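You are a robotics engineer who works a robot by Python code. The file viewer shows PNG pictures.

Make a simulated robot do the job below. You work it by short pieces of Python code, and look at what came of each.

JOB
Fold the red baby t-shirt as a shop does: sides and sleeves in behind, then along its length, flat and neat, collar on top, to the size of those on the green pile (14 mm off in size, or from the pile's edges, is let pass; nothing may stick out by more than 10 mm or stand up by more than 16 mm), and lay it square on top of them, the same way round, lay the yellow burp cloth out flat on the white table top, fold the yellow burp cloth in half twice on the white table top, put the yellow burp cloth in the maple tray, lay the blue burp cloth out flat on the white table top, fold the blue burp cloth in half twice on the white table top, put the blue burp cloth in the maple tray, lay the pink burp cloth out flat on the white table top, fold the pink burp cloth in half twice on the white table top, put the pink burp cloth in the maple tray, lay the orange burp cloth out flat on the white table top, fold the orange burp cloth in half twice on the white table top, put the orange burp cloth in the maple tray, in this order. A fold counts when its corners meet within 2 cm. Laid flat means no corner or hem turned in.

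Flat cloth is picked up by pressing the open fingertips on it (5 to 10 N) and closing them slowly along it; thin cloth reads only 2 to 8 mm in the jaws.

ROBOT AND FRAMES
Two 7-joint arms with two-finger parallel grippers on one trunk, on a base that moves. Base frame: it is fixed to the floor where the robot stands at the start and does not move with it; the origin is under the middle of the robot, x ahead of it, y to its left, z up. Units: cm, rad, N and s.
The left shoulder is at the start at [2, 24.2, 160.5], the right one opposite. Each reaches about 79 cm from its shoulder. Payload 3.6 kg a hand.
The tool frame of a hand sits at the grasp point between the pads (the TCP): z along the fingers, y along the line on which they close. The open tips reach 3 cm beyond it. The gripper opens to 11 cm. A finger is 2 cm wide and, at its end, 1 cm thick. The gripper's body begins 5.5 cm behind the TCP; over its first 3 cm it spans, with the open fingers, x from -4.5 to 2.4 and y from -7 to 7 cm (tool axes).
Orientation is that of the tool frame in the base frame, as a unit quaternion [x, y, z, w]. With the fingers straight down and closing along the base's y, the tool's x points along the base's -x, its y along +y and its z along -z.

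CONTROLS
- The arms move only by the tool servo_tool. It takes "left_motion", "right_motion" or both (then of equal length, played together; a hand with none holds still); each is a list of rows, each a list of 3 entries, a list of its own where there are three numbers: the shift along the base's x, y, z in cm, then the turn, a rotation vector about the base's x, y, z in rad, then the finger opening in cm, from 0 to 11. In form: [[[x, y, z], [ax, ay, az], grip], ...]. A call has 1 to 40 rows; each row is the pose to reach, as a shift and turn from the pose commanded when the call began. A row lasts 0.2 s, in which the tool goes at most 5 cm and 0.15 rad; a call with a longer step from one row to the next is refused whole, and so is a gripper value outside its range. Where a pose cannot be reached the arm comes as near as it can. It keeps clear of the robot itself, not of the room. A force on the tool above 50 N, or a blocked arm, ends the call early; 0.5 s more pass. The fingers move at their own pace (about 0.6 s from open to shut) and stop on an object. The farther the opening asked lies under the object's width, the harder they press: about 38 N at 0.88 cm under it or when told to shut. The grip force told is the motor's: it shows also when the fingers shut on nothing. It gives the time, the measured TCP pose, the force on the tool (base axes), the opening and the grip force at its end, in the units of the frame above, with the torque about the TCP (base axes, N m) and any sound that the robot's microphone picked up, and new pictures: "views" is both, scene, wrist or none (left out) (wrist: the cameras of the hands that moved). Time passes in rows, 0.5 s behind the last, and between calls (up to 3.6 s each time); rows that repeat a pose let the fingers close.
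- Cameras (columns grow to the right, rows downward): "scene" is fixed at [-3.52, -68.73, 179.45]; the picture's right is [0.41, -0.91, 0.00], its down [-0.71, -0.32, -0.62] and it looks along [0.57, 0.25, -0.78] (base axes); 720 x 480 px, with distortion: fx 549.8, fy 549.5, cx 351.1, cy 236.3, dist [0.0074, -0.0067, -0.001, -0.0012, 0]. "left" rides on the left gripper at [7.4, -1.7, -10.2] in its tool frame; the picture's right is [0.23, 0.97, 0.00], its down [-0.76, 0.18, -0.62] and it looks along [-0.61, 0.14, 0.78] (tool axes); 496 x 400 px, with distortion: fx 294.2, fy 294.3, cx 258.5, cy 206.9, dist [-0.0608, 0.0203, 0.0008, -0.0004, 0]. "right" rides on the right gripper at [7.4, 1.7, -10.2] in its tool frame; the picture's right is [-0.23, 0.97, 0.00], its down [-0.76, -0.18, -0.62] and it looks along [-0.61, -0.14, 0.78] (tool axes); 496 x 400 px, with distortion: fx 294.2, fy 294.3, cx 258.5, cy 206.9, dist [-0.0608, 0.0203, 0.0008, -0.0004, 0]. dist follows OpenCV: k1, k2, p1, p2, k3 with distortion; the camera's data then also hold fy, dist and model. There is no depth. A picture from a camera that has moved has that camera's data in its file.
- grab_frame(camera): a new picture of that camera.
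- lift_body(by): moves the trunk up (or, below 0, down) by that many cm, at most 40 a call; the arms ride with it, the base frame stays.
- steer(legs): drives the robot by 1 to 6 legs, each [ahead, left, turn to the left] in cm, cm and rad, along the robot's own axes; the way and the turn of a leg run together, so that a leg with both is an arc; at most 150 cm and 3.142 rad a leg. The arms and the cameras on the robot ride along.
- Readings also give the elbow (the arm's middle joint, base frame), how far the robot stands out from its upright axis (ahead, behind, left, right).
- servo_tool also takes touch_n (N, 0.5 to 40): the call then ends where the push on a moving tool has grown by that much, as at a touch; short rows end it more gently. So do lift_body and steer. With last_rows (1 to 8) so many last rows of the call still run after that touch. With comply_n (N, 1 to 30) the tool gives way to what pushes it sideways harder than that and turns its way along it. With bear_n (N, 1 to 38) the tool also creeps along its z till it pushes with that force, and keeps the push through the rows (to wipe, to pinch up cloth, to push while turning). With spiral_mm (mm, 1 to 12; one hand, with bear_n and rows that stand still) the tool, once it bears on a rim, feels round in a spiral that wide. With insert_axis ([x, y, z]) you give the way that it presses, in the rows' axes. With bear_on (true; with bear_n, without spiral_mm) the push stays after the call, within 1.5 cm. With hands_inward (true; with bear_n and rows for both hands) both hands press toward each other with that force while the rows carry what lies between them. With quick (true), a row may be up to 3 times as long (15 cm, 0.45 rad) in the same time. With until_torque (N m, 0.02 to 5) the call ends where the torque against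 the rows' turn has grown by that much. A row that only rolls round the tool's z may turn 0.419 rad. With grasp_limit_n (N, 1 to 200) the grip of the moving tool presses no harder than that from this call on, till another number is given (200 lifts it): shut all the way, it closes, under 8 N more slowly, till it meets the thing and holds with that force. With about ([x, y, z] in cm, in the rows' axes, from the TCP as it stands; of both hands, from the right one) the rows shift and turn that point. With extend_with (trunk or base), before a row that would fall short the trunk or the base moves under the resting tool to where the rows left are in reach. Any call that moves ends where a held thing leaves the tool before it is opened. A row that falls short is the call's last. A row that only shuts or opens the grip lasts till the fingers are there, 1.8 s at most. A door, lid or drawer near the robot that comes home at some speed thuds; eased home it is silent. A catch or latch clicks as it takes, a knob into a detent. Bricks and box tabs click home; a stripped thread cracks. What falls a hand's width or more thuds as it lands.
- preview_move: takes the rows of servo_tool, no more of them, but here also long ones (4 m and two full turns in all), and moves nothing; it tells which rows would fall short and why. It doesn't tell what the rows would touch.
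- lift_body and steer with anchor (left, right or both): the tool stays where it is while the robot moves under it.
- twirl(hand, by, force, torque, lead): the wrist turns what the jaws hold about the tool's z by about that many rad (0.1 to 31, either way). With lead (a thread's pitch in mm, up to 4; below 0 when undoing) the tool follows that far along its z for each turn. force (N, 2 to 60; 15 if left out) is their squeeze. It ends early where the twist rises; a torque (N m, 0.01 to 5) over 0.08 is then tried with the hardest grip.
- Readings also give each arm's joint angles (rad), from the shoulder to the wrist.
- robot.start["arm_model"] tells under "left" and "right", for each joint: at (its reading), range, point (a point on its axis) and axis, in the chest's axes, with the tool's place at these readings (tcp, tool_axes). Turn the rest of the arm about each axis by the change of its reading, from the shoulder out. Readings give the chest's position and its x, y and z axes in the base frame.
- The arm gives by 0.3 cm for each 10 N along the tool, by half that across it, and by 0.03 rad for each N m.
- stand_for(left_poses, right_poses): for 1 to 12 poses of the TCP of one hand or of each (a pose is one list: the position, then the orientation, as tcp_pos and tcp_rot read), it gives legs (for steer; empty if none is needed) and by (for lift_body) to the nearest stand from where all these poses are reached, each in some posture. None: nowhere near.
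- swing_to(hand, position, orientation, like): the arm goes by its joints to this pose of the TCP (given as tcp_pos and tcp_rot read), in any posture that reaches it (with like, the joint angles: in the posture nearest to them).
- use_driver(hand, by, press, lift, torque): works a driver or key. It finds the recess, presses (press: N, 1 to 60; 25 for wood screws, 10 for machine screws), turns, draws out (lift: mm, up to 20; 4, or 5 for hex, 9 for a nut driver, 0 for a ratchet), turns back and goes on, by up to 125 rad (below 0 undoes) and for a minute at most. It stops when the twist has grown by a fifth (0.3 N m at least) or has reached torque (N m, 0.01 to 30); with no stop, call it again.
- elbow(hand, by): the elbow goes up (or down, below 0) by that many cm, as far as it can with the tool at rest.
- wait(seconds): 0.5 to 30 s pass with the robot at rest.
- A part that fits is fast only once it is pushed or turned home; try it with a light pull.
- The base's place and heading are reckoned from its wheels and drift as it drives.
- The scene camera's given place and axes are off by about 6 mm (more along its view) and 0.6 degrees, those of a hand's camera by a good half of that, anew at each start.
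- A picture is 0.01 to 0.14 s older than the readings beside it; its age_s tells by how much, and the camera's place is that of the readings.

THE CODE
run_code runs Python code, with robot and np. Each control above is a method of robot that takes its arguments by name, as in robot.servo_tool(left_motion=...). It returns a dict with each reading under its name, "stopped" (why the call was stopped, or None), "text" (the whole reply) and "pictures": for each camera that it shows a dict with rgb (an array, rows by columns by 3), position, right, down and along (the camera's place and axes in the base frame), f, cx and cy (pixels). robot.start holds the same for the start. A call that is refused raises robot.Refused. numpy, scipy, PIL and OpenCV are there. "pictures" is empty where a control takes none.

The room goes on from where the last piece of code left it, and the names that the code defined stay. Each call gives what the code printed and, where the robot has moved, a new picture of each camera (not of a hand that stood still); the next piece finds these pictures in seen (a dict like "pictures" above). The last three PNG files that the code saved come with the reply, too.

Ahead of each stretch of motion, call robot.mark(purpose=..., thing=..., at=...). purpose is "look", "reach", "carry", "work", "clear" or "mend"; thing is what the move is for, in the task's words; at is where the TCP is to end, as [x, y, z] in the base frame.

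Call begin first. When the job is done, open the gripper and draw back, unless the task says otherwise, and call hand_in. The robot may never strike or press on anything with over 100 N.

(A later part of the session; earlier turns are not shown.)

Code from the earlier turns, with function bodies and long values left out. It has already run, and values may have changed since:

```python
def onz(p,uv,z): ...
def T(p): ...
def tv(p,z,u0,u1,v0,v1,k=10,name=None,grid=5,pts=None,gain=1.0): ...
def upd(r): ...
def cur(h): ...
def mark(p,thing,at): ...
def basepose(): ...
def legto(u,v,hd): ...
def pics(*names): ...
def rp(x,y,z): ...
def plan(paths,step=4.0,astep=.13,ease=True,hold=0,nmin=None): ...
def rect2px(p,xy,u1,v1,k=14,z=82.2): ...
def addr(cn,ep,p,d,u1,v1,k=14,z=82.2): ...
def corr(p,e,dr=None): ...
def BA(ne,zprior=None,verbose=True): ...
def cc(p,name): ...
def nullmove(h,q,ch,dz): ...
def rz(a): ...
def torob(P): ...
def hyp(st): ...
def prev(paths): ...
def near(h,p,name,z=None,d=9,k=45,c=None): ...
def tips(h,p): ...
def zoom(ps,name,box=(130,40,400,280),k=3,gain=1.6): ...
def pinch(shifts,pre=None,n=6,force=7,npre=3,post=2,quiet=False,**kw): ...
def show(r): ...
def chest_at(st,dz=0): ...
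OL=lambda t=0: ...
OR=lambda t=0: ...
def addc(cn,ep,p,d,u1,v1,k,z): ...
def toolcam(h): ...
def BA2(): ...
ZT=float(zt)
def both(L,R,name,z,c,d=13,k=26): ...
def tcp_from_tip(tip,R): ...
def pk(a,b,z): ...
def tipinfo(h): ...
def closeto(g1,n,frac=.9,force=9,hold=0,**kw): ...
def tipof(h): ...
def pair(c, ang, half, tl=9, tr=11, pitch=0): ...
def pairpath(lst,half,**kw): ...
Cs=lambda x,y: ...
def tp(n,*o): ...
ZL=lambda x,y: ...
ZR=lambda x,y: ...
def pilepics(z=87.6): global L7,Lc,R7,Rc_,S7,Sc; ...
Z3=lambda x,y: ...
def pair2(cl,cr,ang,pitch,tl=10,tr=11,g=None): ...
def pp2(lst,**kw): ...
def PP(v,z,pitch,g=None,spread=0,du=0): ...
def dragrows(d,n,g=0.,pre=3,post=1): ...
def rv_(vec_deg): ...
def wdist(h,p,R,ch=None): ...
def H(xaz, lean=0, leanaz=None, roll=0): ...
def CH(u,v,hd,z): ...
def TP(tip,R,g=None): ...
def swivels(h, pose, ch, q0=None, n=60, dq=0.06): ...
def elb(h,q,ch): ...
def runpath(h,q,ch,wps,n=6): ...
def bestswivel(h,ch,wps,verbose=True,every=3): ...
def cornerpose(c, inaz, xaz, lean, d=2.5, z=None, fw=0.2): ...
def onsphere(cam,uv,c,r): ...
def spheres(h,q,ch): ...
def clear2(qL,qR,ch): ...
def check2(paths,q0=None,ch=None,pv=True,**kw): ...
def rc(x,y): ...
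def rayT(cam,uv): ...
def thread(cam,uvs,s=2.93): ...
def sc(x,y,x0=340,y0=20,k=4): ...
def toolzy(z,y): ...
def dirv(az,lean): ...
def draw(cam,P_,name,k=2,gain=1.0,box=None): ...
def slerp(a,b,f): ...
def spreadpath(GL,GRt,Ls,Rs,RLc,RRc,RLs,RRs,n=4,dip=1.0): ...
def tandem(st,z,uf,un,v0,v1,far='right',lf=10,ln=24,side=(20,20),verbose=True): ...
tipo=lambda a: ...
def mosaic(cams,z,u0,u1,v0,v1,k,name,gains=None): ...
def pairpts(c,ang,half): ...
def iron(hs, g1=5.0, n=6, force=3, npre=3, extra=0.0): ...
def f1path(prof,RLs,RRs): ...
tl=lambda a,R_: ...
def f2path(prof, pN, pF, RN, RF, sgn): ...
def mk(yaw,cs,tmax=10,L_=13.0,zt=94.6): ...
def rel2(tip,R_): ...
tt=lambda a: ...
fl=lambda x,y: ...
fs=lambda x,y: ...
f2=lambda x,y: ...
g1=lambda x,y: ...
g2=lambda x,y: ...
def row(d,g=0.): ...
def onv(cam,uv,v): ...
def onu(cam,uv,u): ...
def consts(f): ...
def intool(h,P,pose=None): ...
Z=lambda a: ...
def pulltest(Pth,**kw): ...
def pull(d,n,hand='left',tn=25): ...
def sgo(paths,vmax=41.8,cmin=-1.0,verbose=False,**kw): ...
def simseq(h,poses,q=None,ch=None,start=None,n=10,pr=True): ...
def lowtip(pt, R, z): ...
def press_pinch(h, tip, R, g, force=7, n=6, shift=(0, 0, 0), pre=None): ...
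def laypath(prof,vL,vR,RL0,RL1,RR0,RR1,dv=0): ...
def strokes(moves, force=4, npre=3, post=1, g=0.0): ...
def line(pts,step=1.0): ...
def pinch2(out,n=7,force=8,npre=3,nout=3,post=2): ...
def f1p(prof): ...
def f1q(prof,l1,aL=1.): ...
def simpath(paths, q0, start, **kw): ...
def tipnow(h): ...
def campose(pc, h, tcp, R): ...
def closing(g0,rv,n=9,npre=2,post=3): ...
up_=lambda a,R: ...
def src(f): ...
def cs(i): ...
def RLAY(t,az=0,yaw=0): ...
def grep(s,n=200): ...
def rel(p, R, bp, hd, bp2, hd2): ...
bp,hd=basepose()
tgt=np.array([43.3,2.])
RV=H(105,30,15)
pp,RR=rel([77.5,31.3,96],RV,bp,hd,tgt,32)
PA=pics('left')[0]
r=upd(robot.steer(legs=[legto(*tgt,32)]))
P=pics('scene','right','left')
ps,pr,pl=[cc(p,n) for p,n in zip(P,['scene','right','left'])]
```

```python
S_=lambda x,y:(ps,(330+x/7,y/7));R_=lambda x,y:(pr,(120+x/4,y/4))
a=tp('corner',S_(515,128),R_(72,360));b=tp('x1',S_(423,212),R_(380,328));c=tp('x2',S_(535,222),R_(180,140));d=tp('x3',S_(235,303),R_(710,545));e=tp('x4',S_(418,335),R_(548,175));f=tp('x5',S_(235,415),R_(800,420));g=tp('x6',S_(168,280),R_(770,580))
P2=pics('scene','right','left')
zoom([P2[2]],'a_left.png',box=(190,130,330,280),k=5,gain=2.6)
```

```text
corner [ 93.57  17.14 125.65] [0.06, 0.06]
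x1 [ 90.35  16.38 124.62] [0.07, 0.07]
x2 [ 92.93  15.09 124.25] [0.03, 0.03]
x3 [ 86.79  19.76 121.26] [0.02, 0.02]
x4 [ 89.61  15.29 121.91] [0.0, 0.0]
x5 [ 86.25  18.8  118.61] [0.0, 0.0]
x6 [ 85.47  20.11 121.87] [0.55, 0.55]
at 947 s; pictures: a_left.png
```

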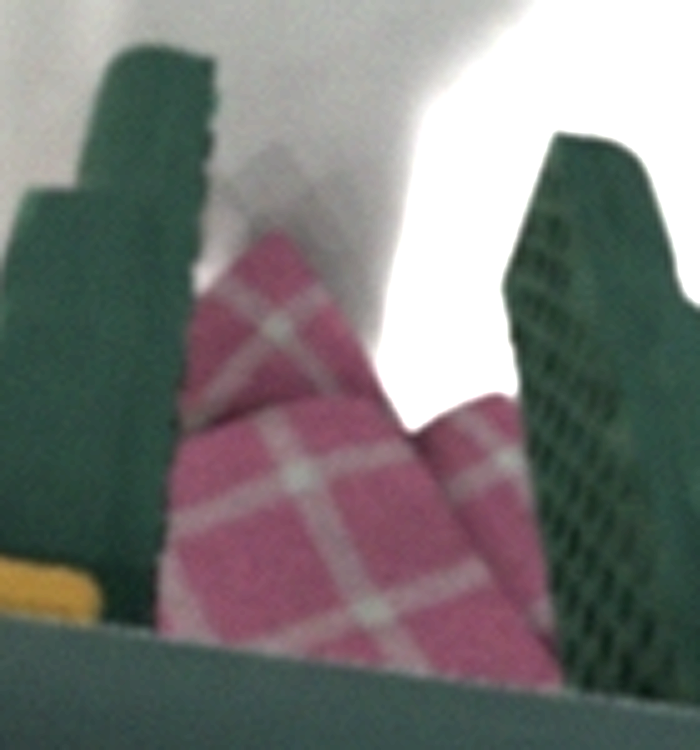

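```python
PA_={'right':[TP([81,13,126],RLAY(14,25,8),0),TP([75.5,9.5,125.5],RLAY(8,30,-4),0)]}
PB_={'right':[TP([77.3,11.8,121.5],RLAY(8,30,-6),0),TP([83,15.5,113.5],RLAY(6,30,-12),0),TP([89.5,16.5,104],RLAY(4,30,-20),0),TP([94.5,16.5,96.5],RLAY(3,30,-24),0)]}
PC_={'right':[TP([97.5,16.5,93],RLAY(3,30,-24),0),TP([101.5,16.5,89.3],RLAY(6,30,-20),0),TP([106.3,16.5,84.7],RLAY(14,30,-14),0),TP([109.7,16.5,81.8],RLAY(20,30,-10),0)]}
q=check2({'right':PA_['right']+PB_['right']},step=2.6)
q=check2({'right':PA_['right']+PB_['right']+PC_['right']},step=3.4)
simseq('right',PA_['right']+PB_['right']+PC_['right']);
```

```text
22 rows: every row is in reach
  right q_end [ 1.8   0.47 -2.    1.57  2.05 -1.4   0.86] elb [ 91.2 -11.2 128.3] | arm max v 23.9, elbow min z 128.3, q2min 0.42 q4min 1.57 q6 -1.93..-1.40 err 0.0
  clearance 8.4 (19, 19) row 18
24 rows: every row is in reach
  right q_end [ 1.39  0.37 -1.93  0.91  1.61 -0.91  0.12] elb [ 89.4  -8.6 116.4] | arm max v 23.7, elbow min z 116.4, q2min 0.37 q4min 0.91 q6 -1.93..-0.91 err 0.0
  clearance 8.4 (19, 19) row 14
   r [ 80.3  12.7 128.9] q [ 2.46  0.53 -1.71  1.97  2.66 -1.88  0.83] elb [ 84. -17. 146.] maxv 24.1 marg 0.20 q4min 1.75 err 0.0
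   r [ 75.1   9.3 128.5] q [ 2.58  0.57 -1.74  2.11  2.82 -1.79  1.05] elb [ 83. -19. 147.] maxv 16.9 marg 0.04 q4min 1.99 err 0.0
   r [ 76.9  11.6 124.5] q [ 2.46  0.53 -1.78  2.11  2.65 -1.7   1.07] elb [ 85. -17. 145.] maxv 16.4 marg 0.06 q4min 2.11 err 0.0
   r [ 82.7  15.3 116.5] q [ 2.23  0.48 -1.89  1.97  2.39 -1.6   1.05] elb [ 88. -13. 140.] maxv 20.7 marg 0.24 q4min 1.97 err 0.0
   r [ 89.3  16.4 107. ] q [ 1.99  0.49 -1.97  1.79  2.17 -1.49  0.98] elb [ 90. -12. 134.] maxv 22.5 marg 0.50 q4min 1.79 err 0.0
   r [94.4 16.4 99.5] q [ 1.8   0.47 -2.    1.57  2.05 -1.4   0.86] elb [ 91. -11. 128.] maxv 22.9 marg 0.57 q4min 1.57 err 0.0
   r [97.4 16.4 96. ] q [ 1.71  0.45 -1.99  1.42  2.01 -1.36  0.73] elb [ 91. -10. 126.] maxv 22.9 marg 0.57 q4min 1.42 err 0.0
   r [101.2  16.3  92.3] q [ 1.6   0.43 -1.96  1.25  1.92 -1.28  0.53] elb [ 91. -10. 123.] maxv 22.8 marg 0.58 q4min 1.25 err 0.0
   r [105.7  16.1  87.6] q [ 1.48  0.41 -1.95  1.07  1.73 -1.07  0.3 ] elb [ 90.  -9. 119.] maxv 22.2 marg 0.60 q4min 1.07 err 0.0
   r [108.8  16.   84.6] q [ 1.4   0.37 -1.94  0.91  1.62 -0.91  0.12] elb [ 89.  -9. 117.] maxv 21.1 marg 0.62 q4min 0.91 err 0.0
at 947 s; pictures: scene
```

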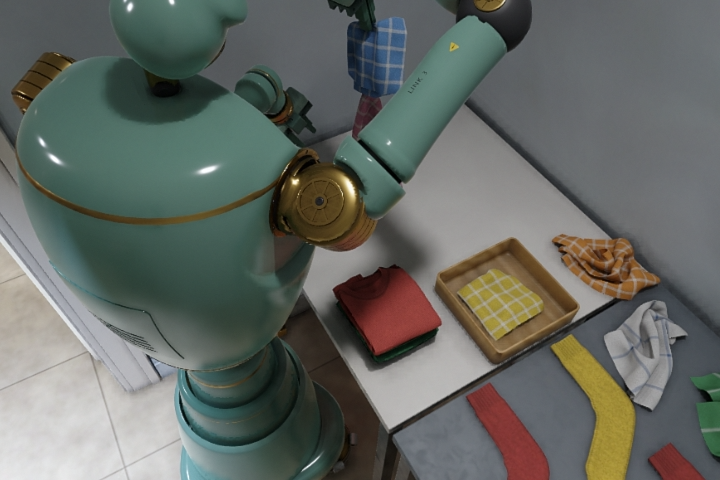

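```python
PA_={'right':[TP([81,13.5,125.5],RLAY(18,22,8),0),TP([76,10,125],RLAY(17,20,-4),0)]}
PB_={'right':[TP([77.5,11.8,121.5],RLAY(14,25,-6),0),TP([83,15.5,113.5],RLAY(8,30,-12),0),TP([89.5,16.5,104],RLAY(4,30,-20),0),TP([94,16.5,97],RLAY(3,30,-24),0)]}
mark('mend','blue burp cloth',PC_['right'][-1][0])
r=sgo({'right':PA_['right']+PB_['right']},step=2.2)
P=pics('scene','right','left');ps,pr,pl=[cc(p,n) for p,n in zip(P,['scene','right','left'])]
zoom([P[1],P[2]],'a_left.png',box=(0,0,496,300),k=2,gain=1.5)
zoom([P[0]],'a_scene.png',box=(320,100,480,280),k=5,gain=1.4)
```

```text
t=952.8 stopped: None
  > stops so far: 3, the hardest at 51 N
  left [77.89 30.6  95.97] z [ 0.49  0.12 -0.87] F [-0.52  0.36  0.  ] op 3.22 0.1 elb [44.68 31.62 96.21] q [ 0.38  0.06 -0.56  2.07  0.85 -2.21 -0.47]
  right [ 93.88  16.43 100.03] z [ 0.04  0.02 -1.  ] F [ 0.02 -0.36  0.8 ] op 0.3 13.5 elb [ 91.1  -11.14 128.97] q [ 1.81  0.47 -1.99  1.59  2.06 -1.42  0.87]
at 953 s; pictures: scene, right, a_left.png, a_scene.png
```

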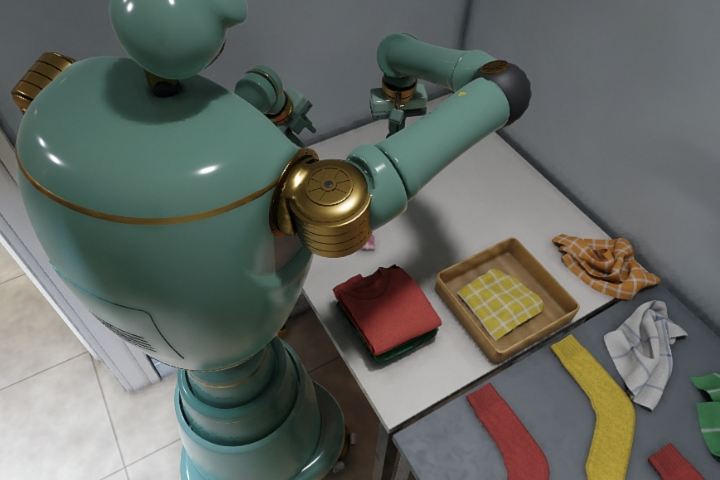

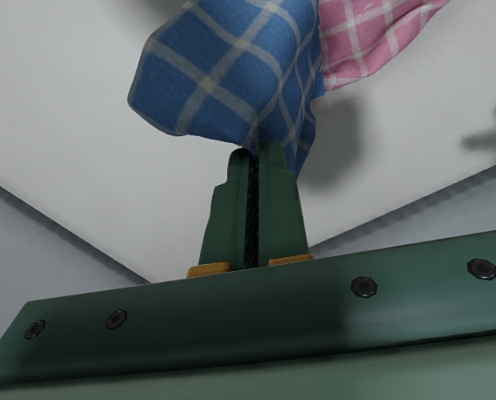

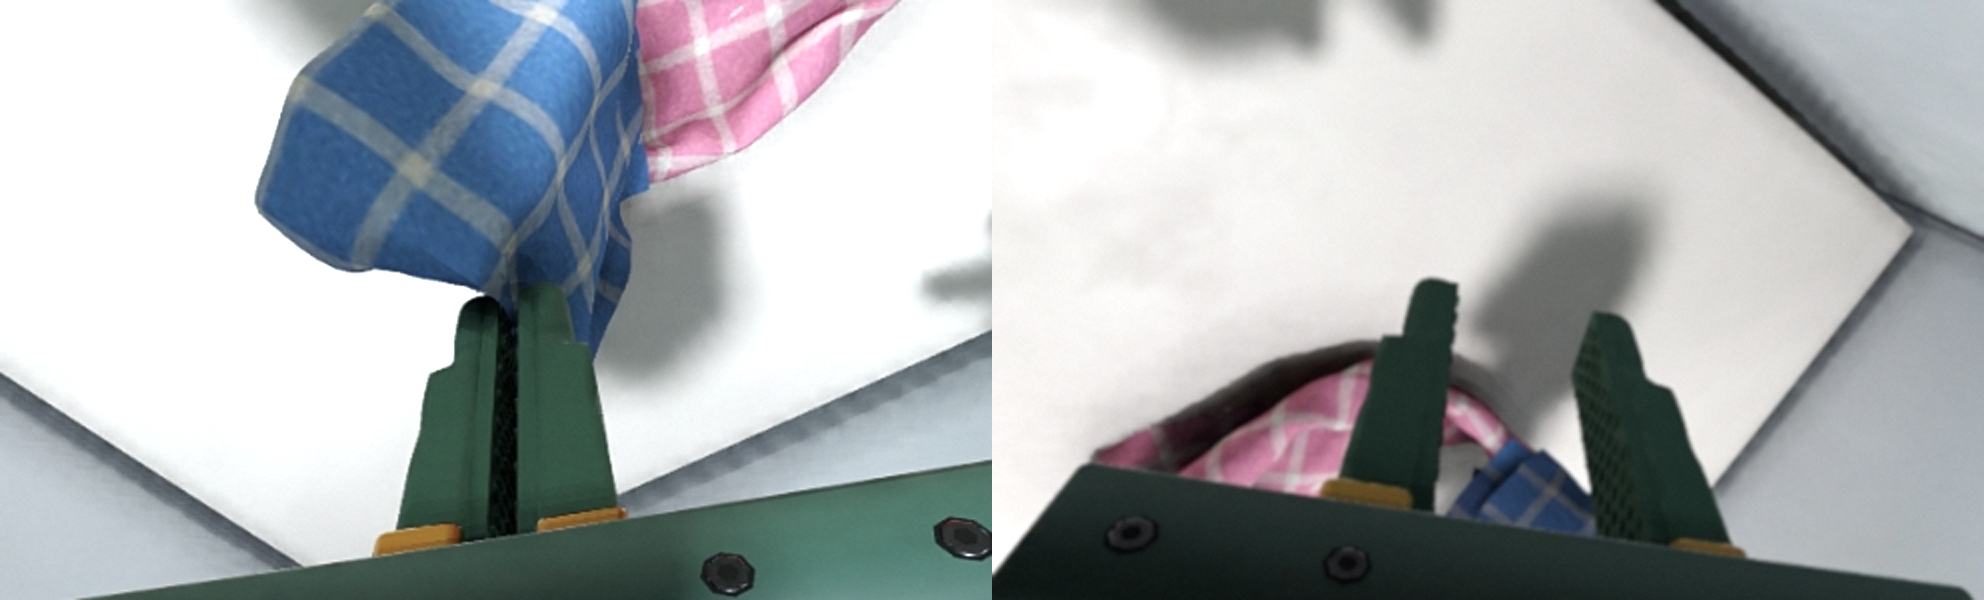

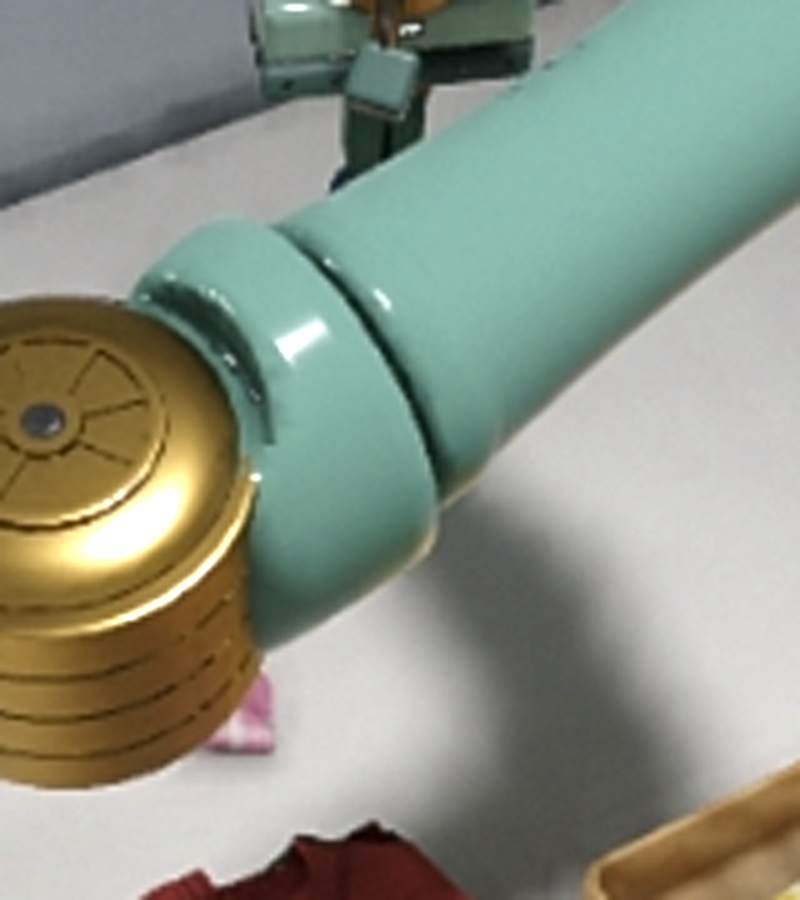

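```python
r=sgo({'right':[TP([98,16.5,93.5],RLAY(3,30,-24),0),TP([102,16.5,89.6],RLAY(6,30,-21),0),TP([104.5,16.5,87.2],RLAY(10,30,-18),0)]},step=1.6)
P=pics('scene','right','left');ps,pr,pl=[cc(p,n) for p,n in zip(P,['scene','right','left'])]
zoom([P[1],P[2]],'a_left.png',box=(0,0,496,300),k=2,gain=1.5)
```

```text
t=955.6 stopped: None
  > stops so far: 3, the hardest at 51 N
  left [77.88 30.61 95.97] z [ 0.49  0.12 -0.87] F [ 0.53 -0.72  0.  ] op 3.22 0.1 elb [44.68 31.62 96.21] q [ 0.38  0.06 -0.56  2.07  0.85 -2.21 -0.47]
  right [103.97  16.39  90.11] z [ 0.16  0.09 -0.98] F [ 0.   0.  -0.2] op 0.3 13.7 elb [ 90.85  -9.45 120.25] q [ 1.53  0.42 -1.93  1.15  1.81 -1.2   0.42]
at 956 s; pictures: scene, right, a_left.png
```

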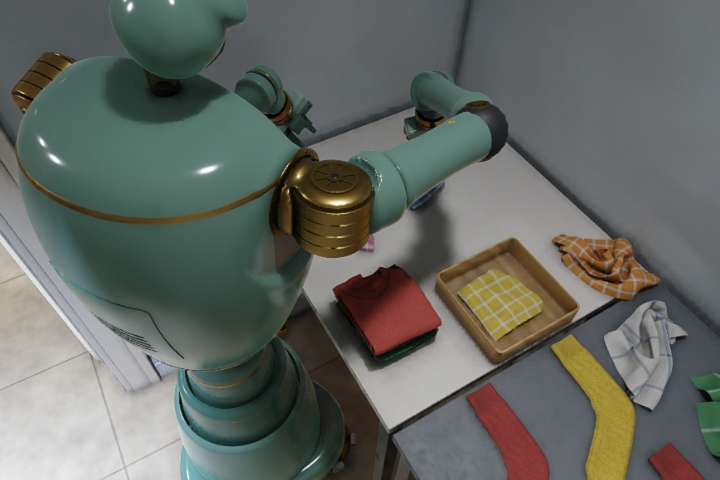

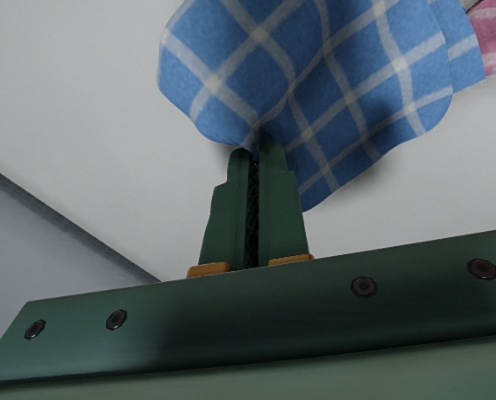

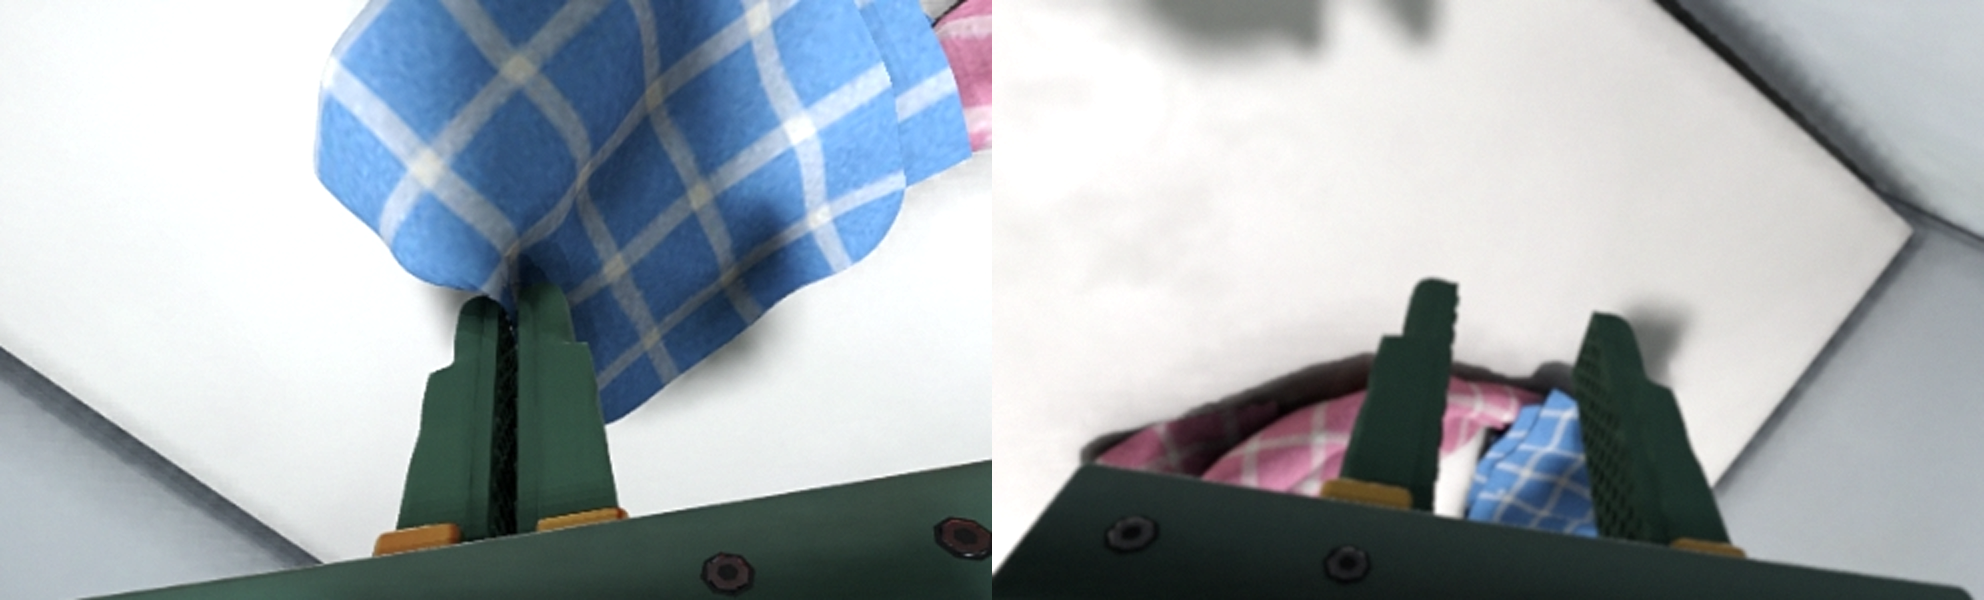

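```python
mosaic([pr,pl],ZT+1.0,70,114,2,30,20,'m.png',gains=[1.5,1.6])
zoom([P[1]],'a_right.png',box=(300,0,496,220),k=4,gain=1.6)
```

```text
at 956 s; pictures: m.png, a_right.png
```

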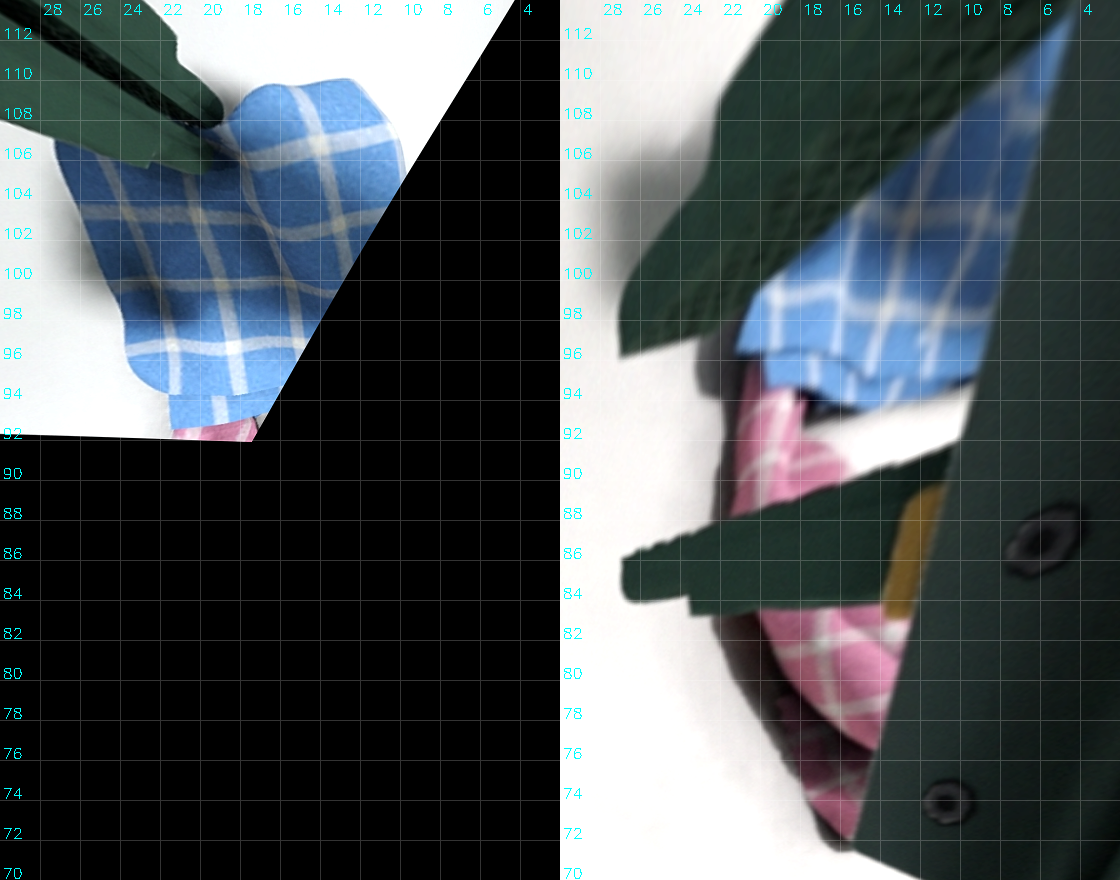

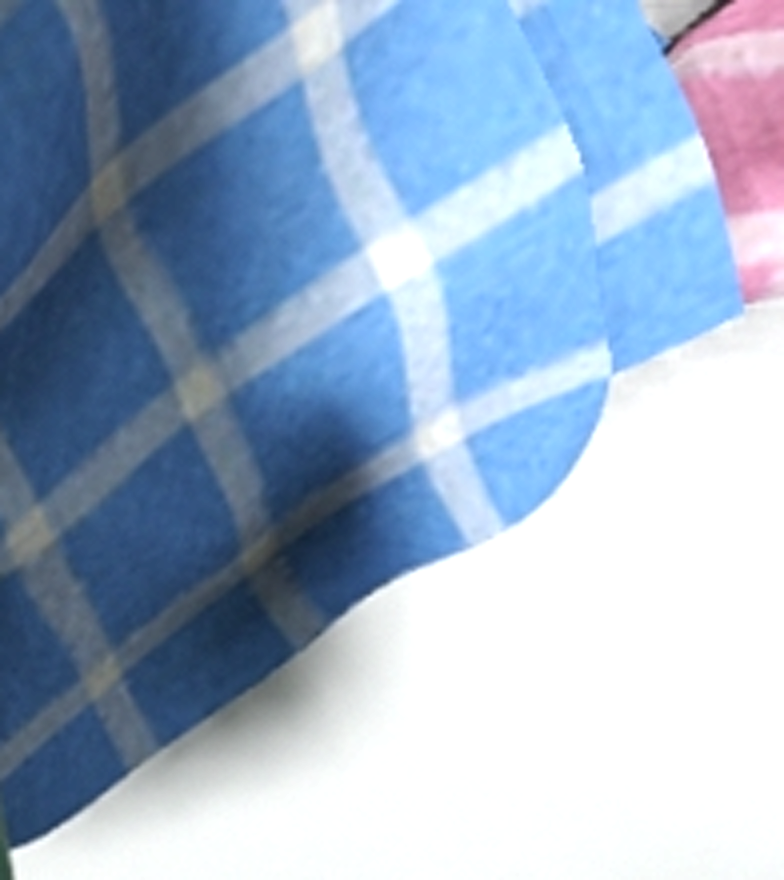

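```python
r=sgo({'right':[TP([107.6,15.6,84.3],RLAY(15,30,-15),0),TP([110.2,14.9,82.2],RLAY(20,30,-13),0),TP([110.4,14.8,81.3],RLAY(20,30,-13),0)]},step=1.4)
tipinfo('right')
P=pics('scene','right','left');ps,pr,pl=[cc(p,n) for p,n in zip(P,['scene','right','left'])]
mosaic([pr,pl],ZT+.8,70,116,2,30,20,'m.png',gains=[1.5,1.6])
```

```text
t=957.7 stopped: None
  > stops so far: 3, the hardest at 51 N
  left [77.85 30.6  95.99] z [ 0.49  0.12 -0.87] F [ 0.32  0.24 -0.2 ] op 3.22 0.1 elb [44.68 31.62 96.21] q [ 0.38  0.06 -0.56  2.07  0.85 -2.21 -0.47]
  right [109.67  14.2   84.08] z [ 0.3   0.17 -0.94] F [0.08 0.06 2.5 ] op 0.3 13.3 elb [ 89.58 -10.24 115.74] q [ 1.37  0.41 -1.9   0.92  1.59 -0.9   0.14]
right pad low edges [[110.23, 13.8, 80.99], [110.61, 15.71, 81.46], [110.51, 13.73, 81.06], [110.89, 15.63, 81.54]]
at 958 s; pictures: scene, right, m.png
```

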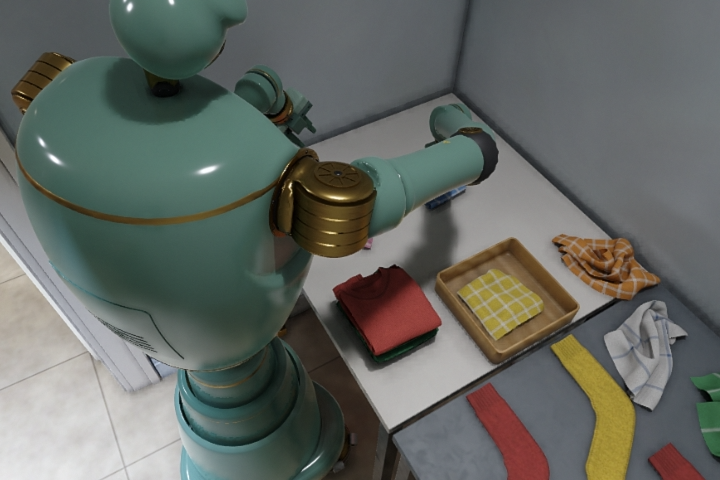

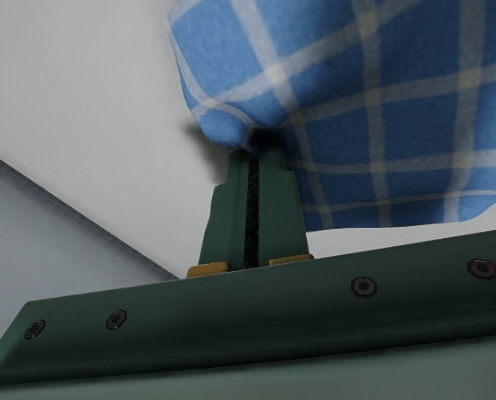

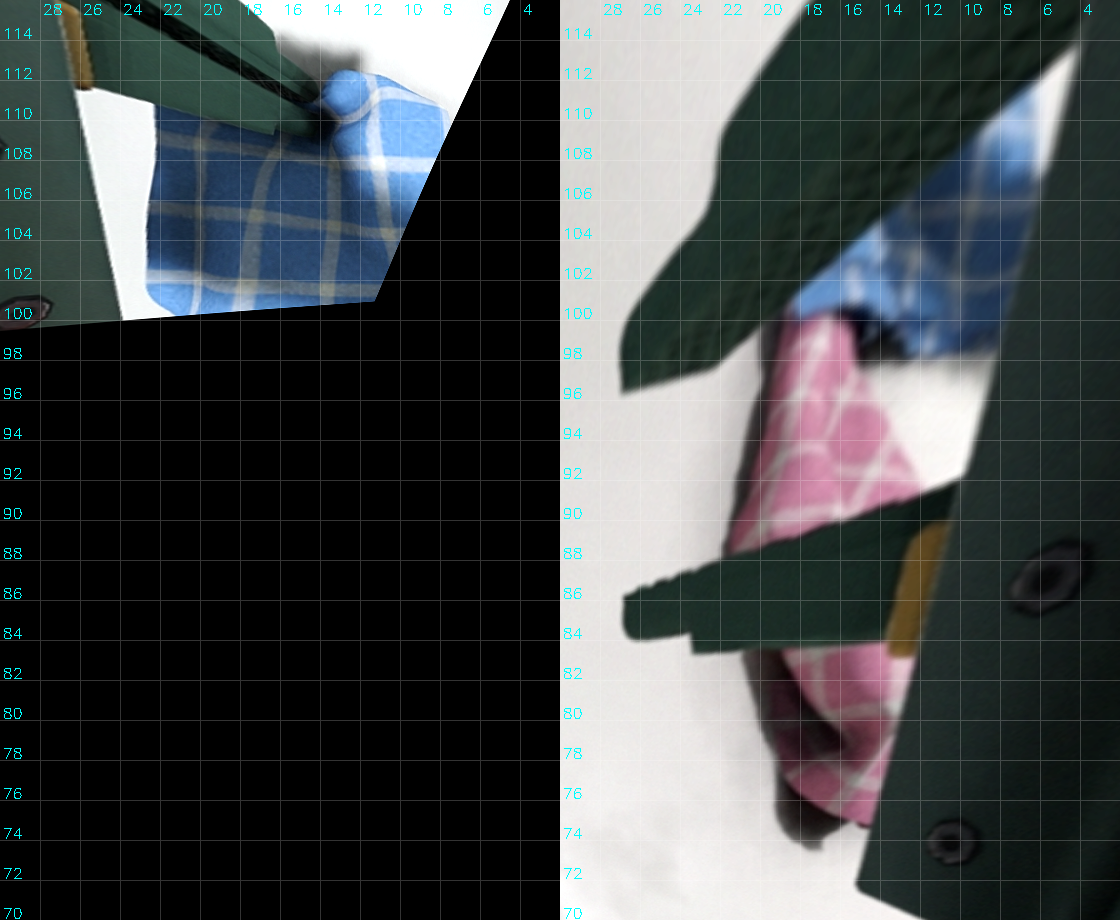

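```python
t=tipnow('right');R0=cur('right')[1];y=np.array([np.cos(np.radians(-12)),np.sin(np.radians(-12)),0])
mark('clear','blue burp cloth',t+[0,0,8])
r=sgo({'right':[TP(t+y*.35+[0,0,.35],R0,1.0),TP(t+y*.8+[0,0,.9],R0,2.2),TP(t+y*.6+[-.3,-.3,3.5],R0,2.8)]},step=.8,quiet=True)
mark('reach','pink burp cloth',[88,7,102])
r=sgo({'right':[TP([104,12,92],RLAY(12,30,-8),3.2),TP([88,6,99],RLAY(3,60,0),3.2)]},step=3.6)
P=pics('scene','right','left');ps,pr,pl=[cc(p,n) for p,n in zip(P,['scene','right','left'])]
mosaic([pr,pl],ZT+.8,68,116,-2,30,20,'m.png',gains=[1.3,1.6])
zoom([P[1]],'a_right.png',box=(0,0,496,300),k=3,gain=1.4)
```

```text
t=962.5 stopped: None
  > stops so far: 3, the hardest at 51 N
  left [77.87 30.62 95.97] z [ 0.49  0.12 -0.87] F [ 0.12  0.34 -0.5 ] op 3.22 0.0 elb [44.89 31.33 95.94] q [ 0.38  0.06 -0.56  2.07  0.84 -2.21 -0.47]
  right [ 87.61   5.63 101.91] z [ 0.03  0.05 -1.  ] F [-0.16 -0.62  0.1 ] op 3.26 0.1 elb [ 90.87 -22.51 129.64] q [ 1.9   0.83 -2.01  2.13  1.94 -1.45  0.67]
at 962 s; pictures: scene, right, m.png, a_right.png
```

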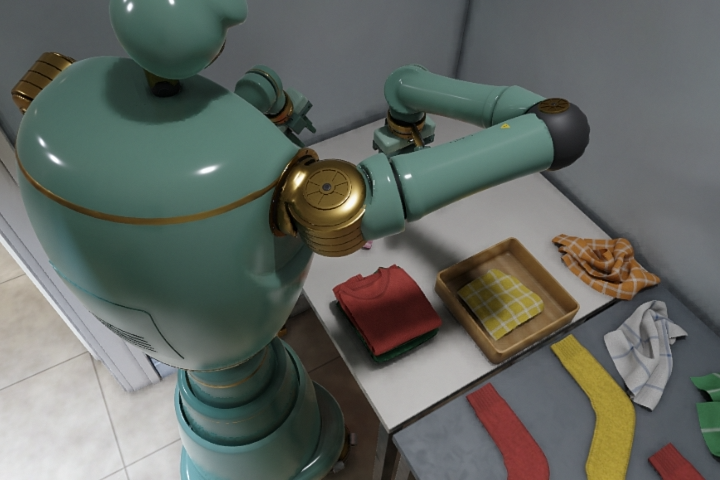

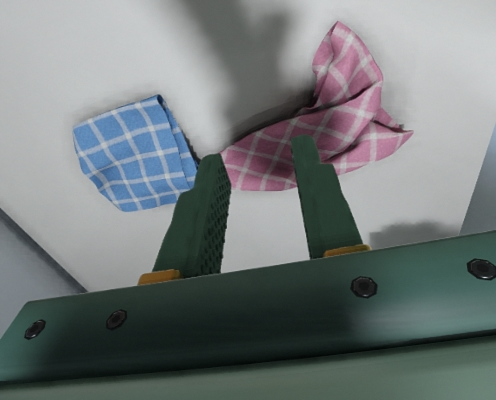

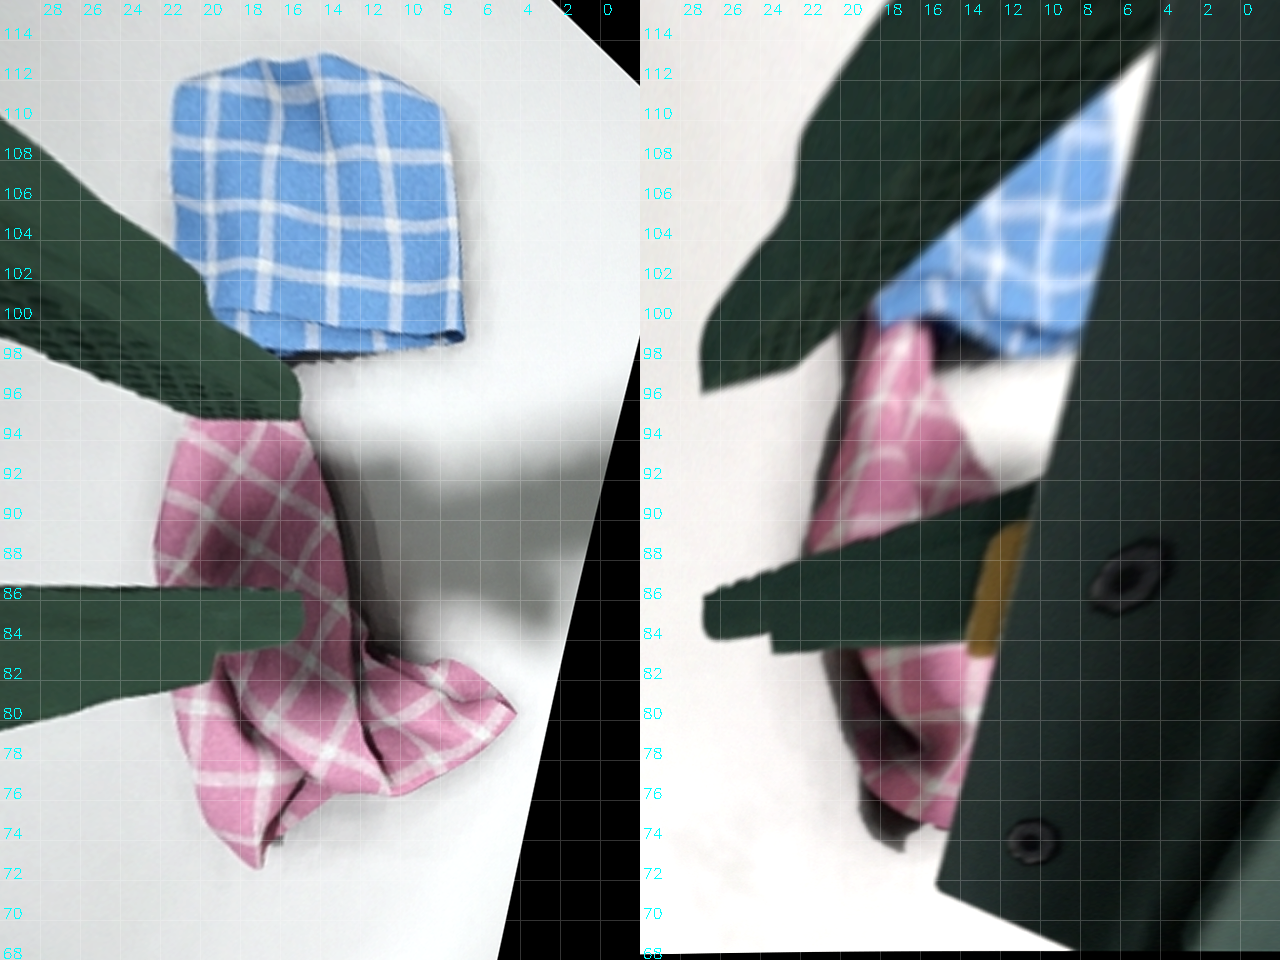

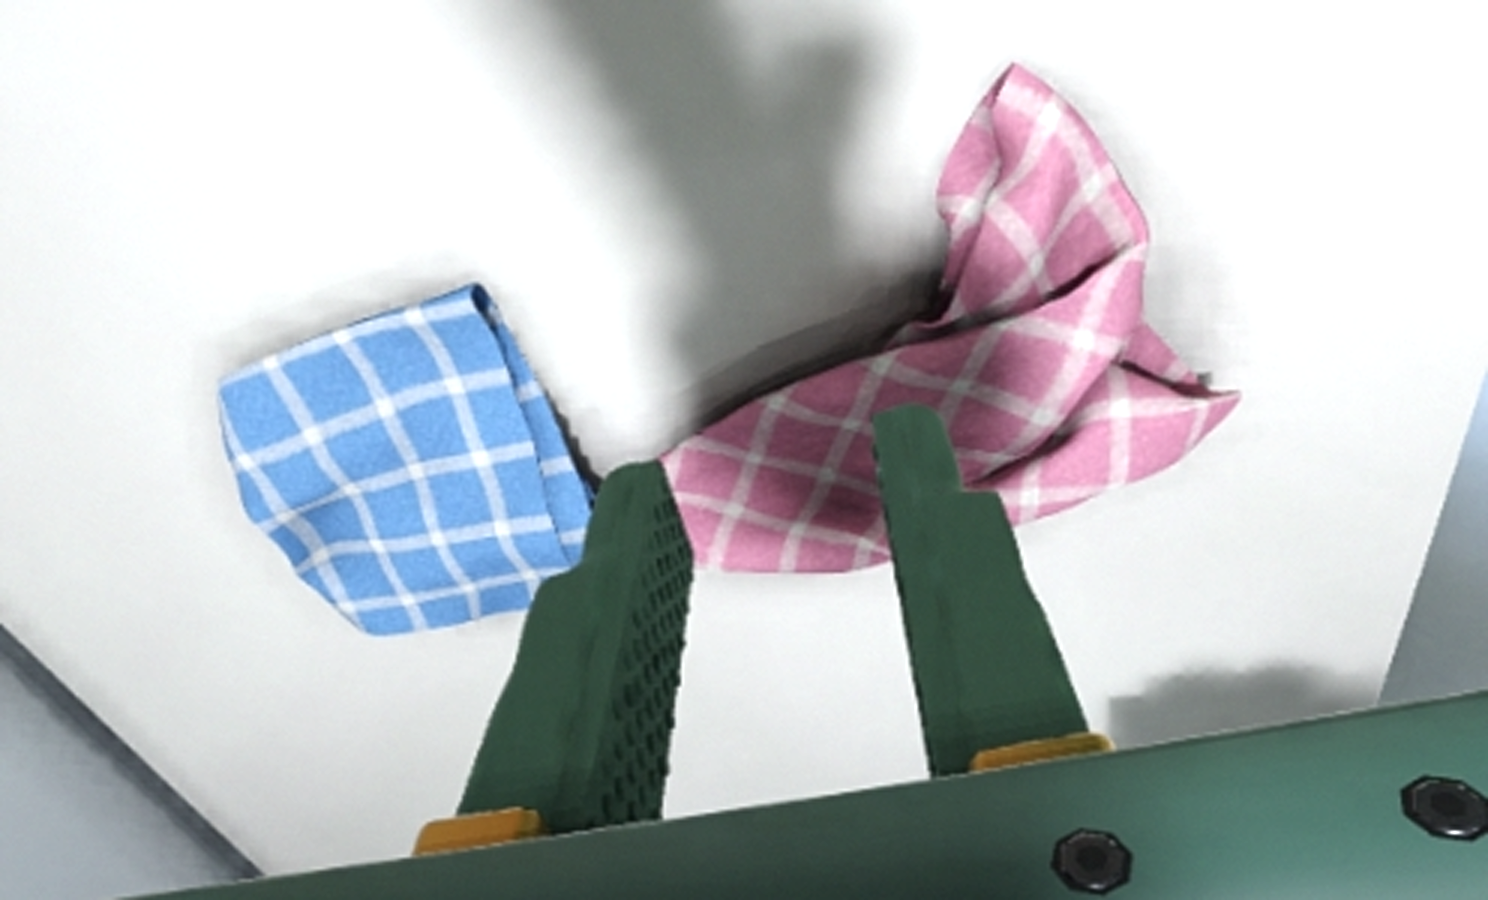

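```python
PR1=pr;PL1=pl
# average several frames for less noise
def avg(name,n=6):
    L=[pics(name)[0] for _ in range(n)];p=dict(L[-1]);p['rgb']=np.mean([x['rgb'].astype(float) for x in L],0).astype(np.uint8);return p
pa=avg('right');zoom([pa],'a_right.png',box=(280,10,430,190),k=7,gain=1.5)
pb=avg('left');zoom([pb],'a_left.png',box=(30,150,320,280),k=5,gain=2.2)
tv(cc(pa,'right'),ZT+1,70,90,2,24,45,'m.png',grid=2,gain=1.4);
```

```text
at 962 s; pictures: a_right.png, a_left.png, m.png
```

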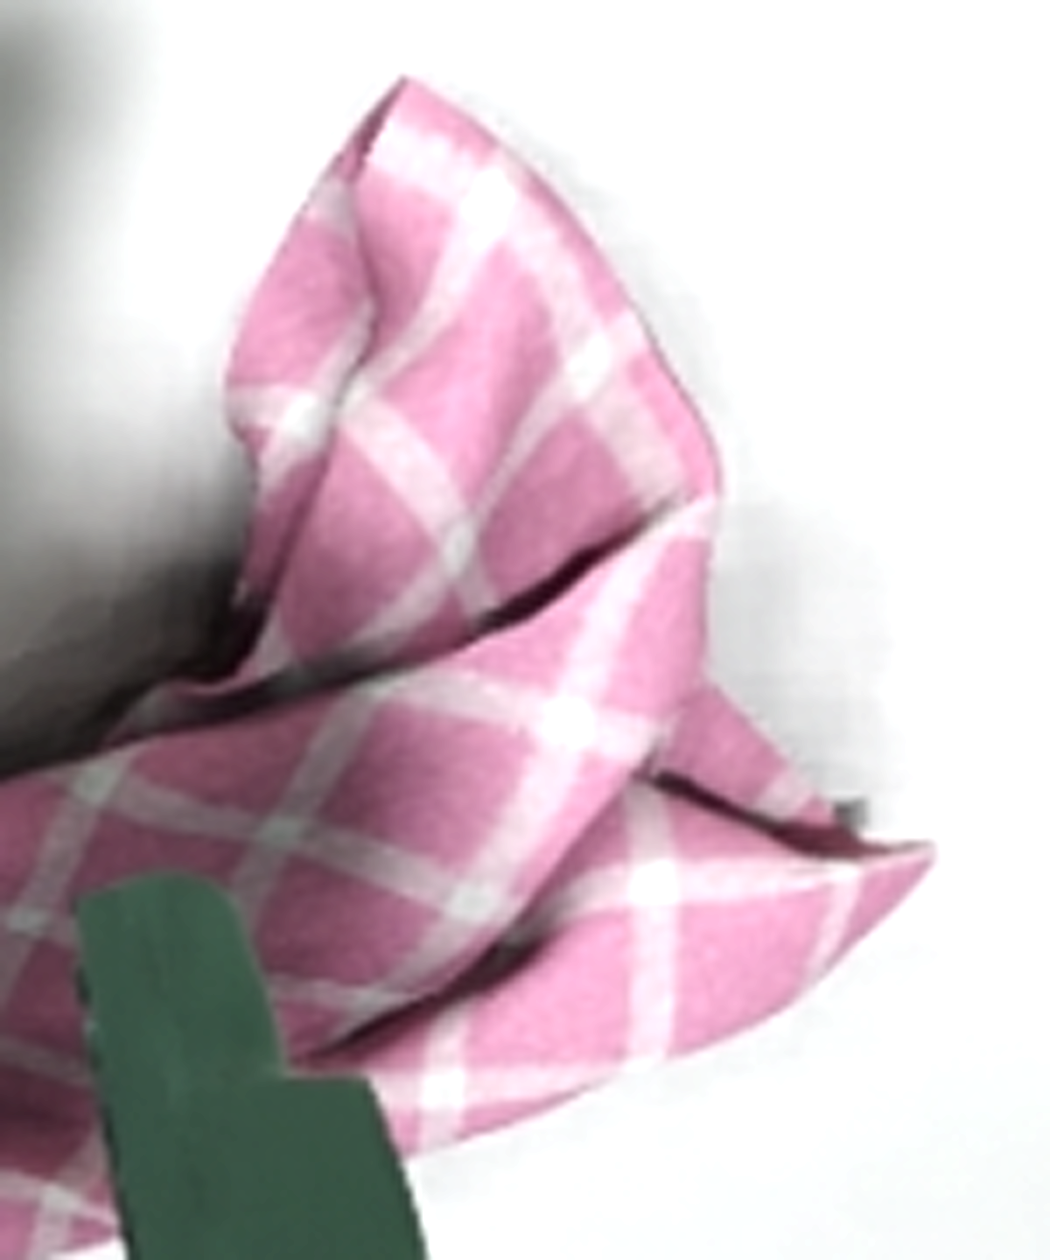

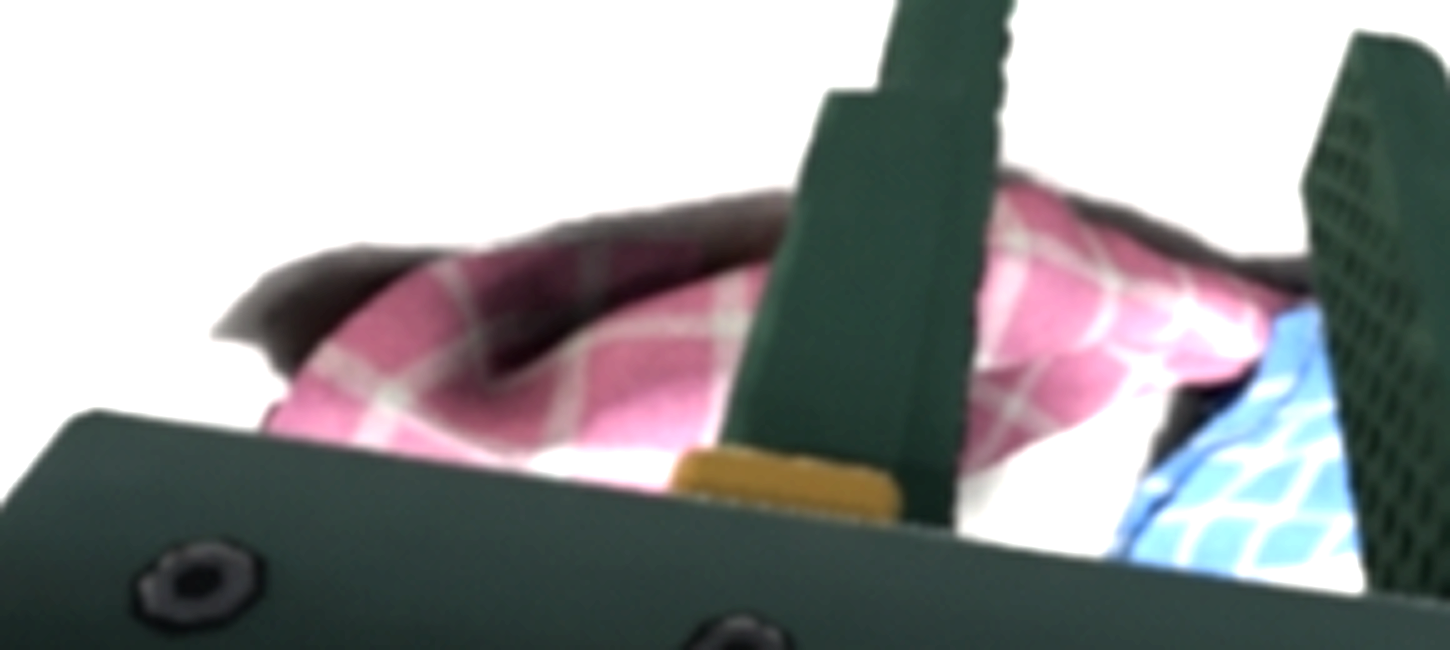

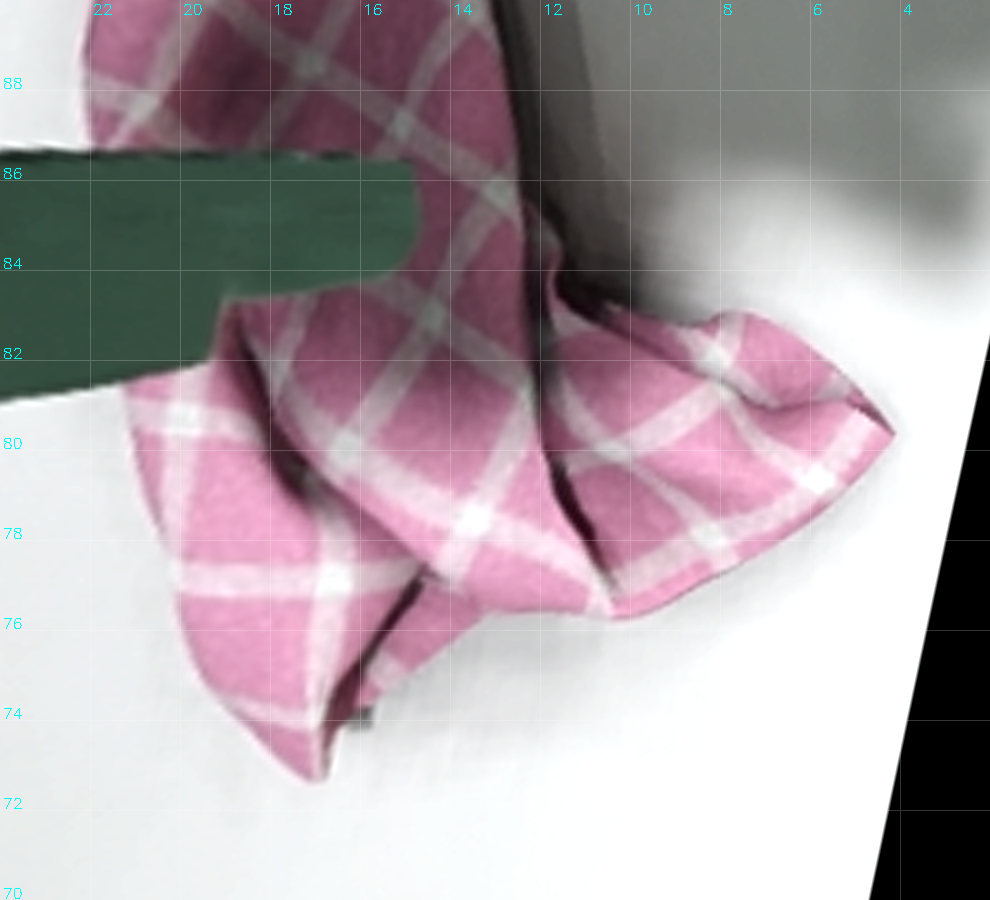

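```python
tp('ltip',(PL1,(83,234)),(PR1,(413.6,131.4)))
RLp=H(100,12,10);RRp=H(-4,6,90)
Pth={'left':[TP([77.5,21.5,90],RLp,3.2)],'right':[TP([82,4,92],RRp,3.2)]}
q=check2(Pth)
```

```text
ltip [73.73 16.15 82.5 ] [0.5, 0.5]
14 rows: every row is in reach
  left q_end [ 0.31 -0.27 -0.59  1.87  0.93 -2.64 -0.31] elb [47.9 21.5 97. ] | arm max v 39.1, elbow min z 96.1, q2min -0.27 q4min 1.87 q6 -2.64..-2.22 err 0.0
  right q_end [ 1.62  0.9  -1.98  2.29  1.6  -1.38 -0.67] elb [ 90.5 -24.2 123.5] | arm max v 11.6, elbow min z 123.5, q2min 0.84 q4min 2.14 q6 -1.45..-1.38 err 0.0
  clearance 6.7 (17, 13) row 13
at 962 s; pictures: scene
```

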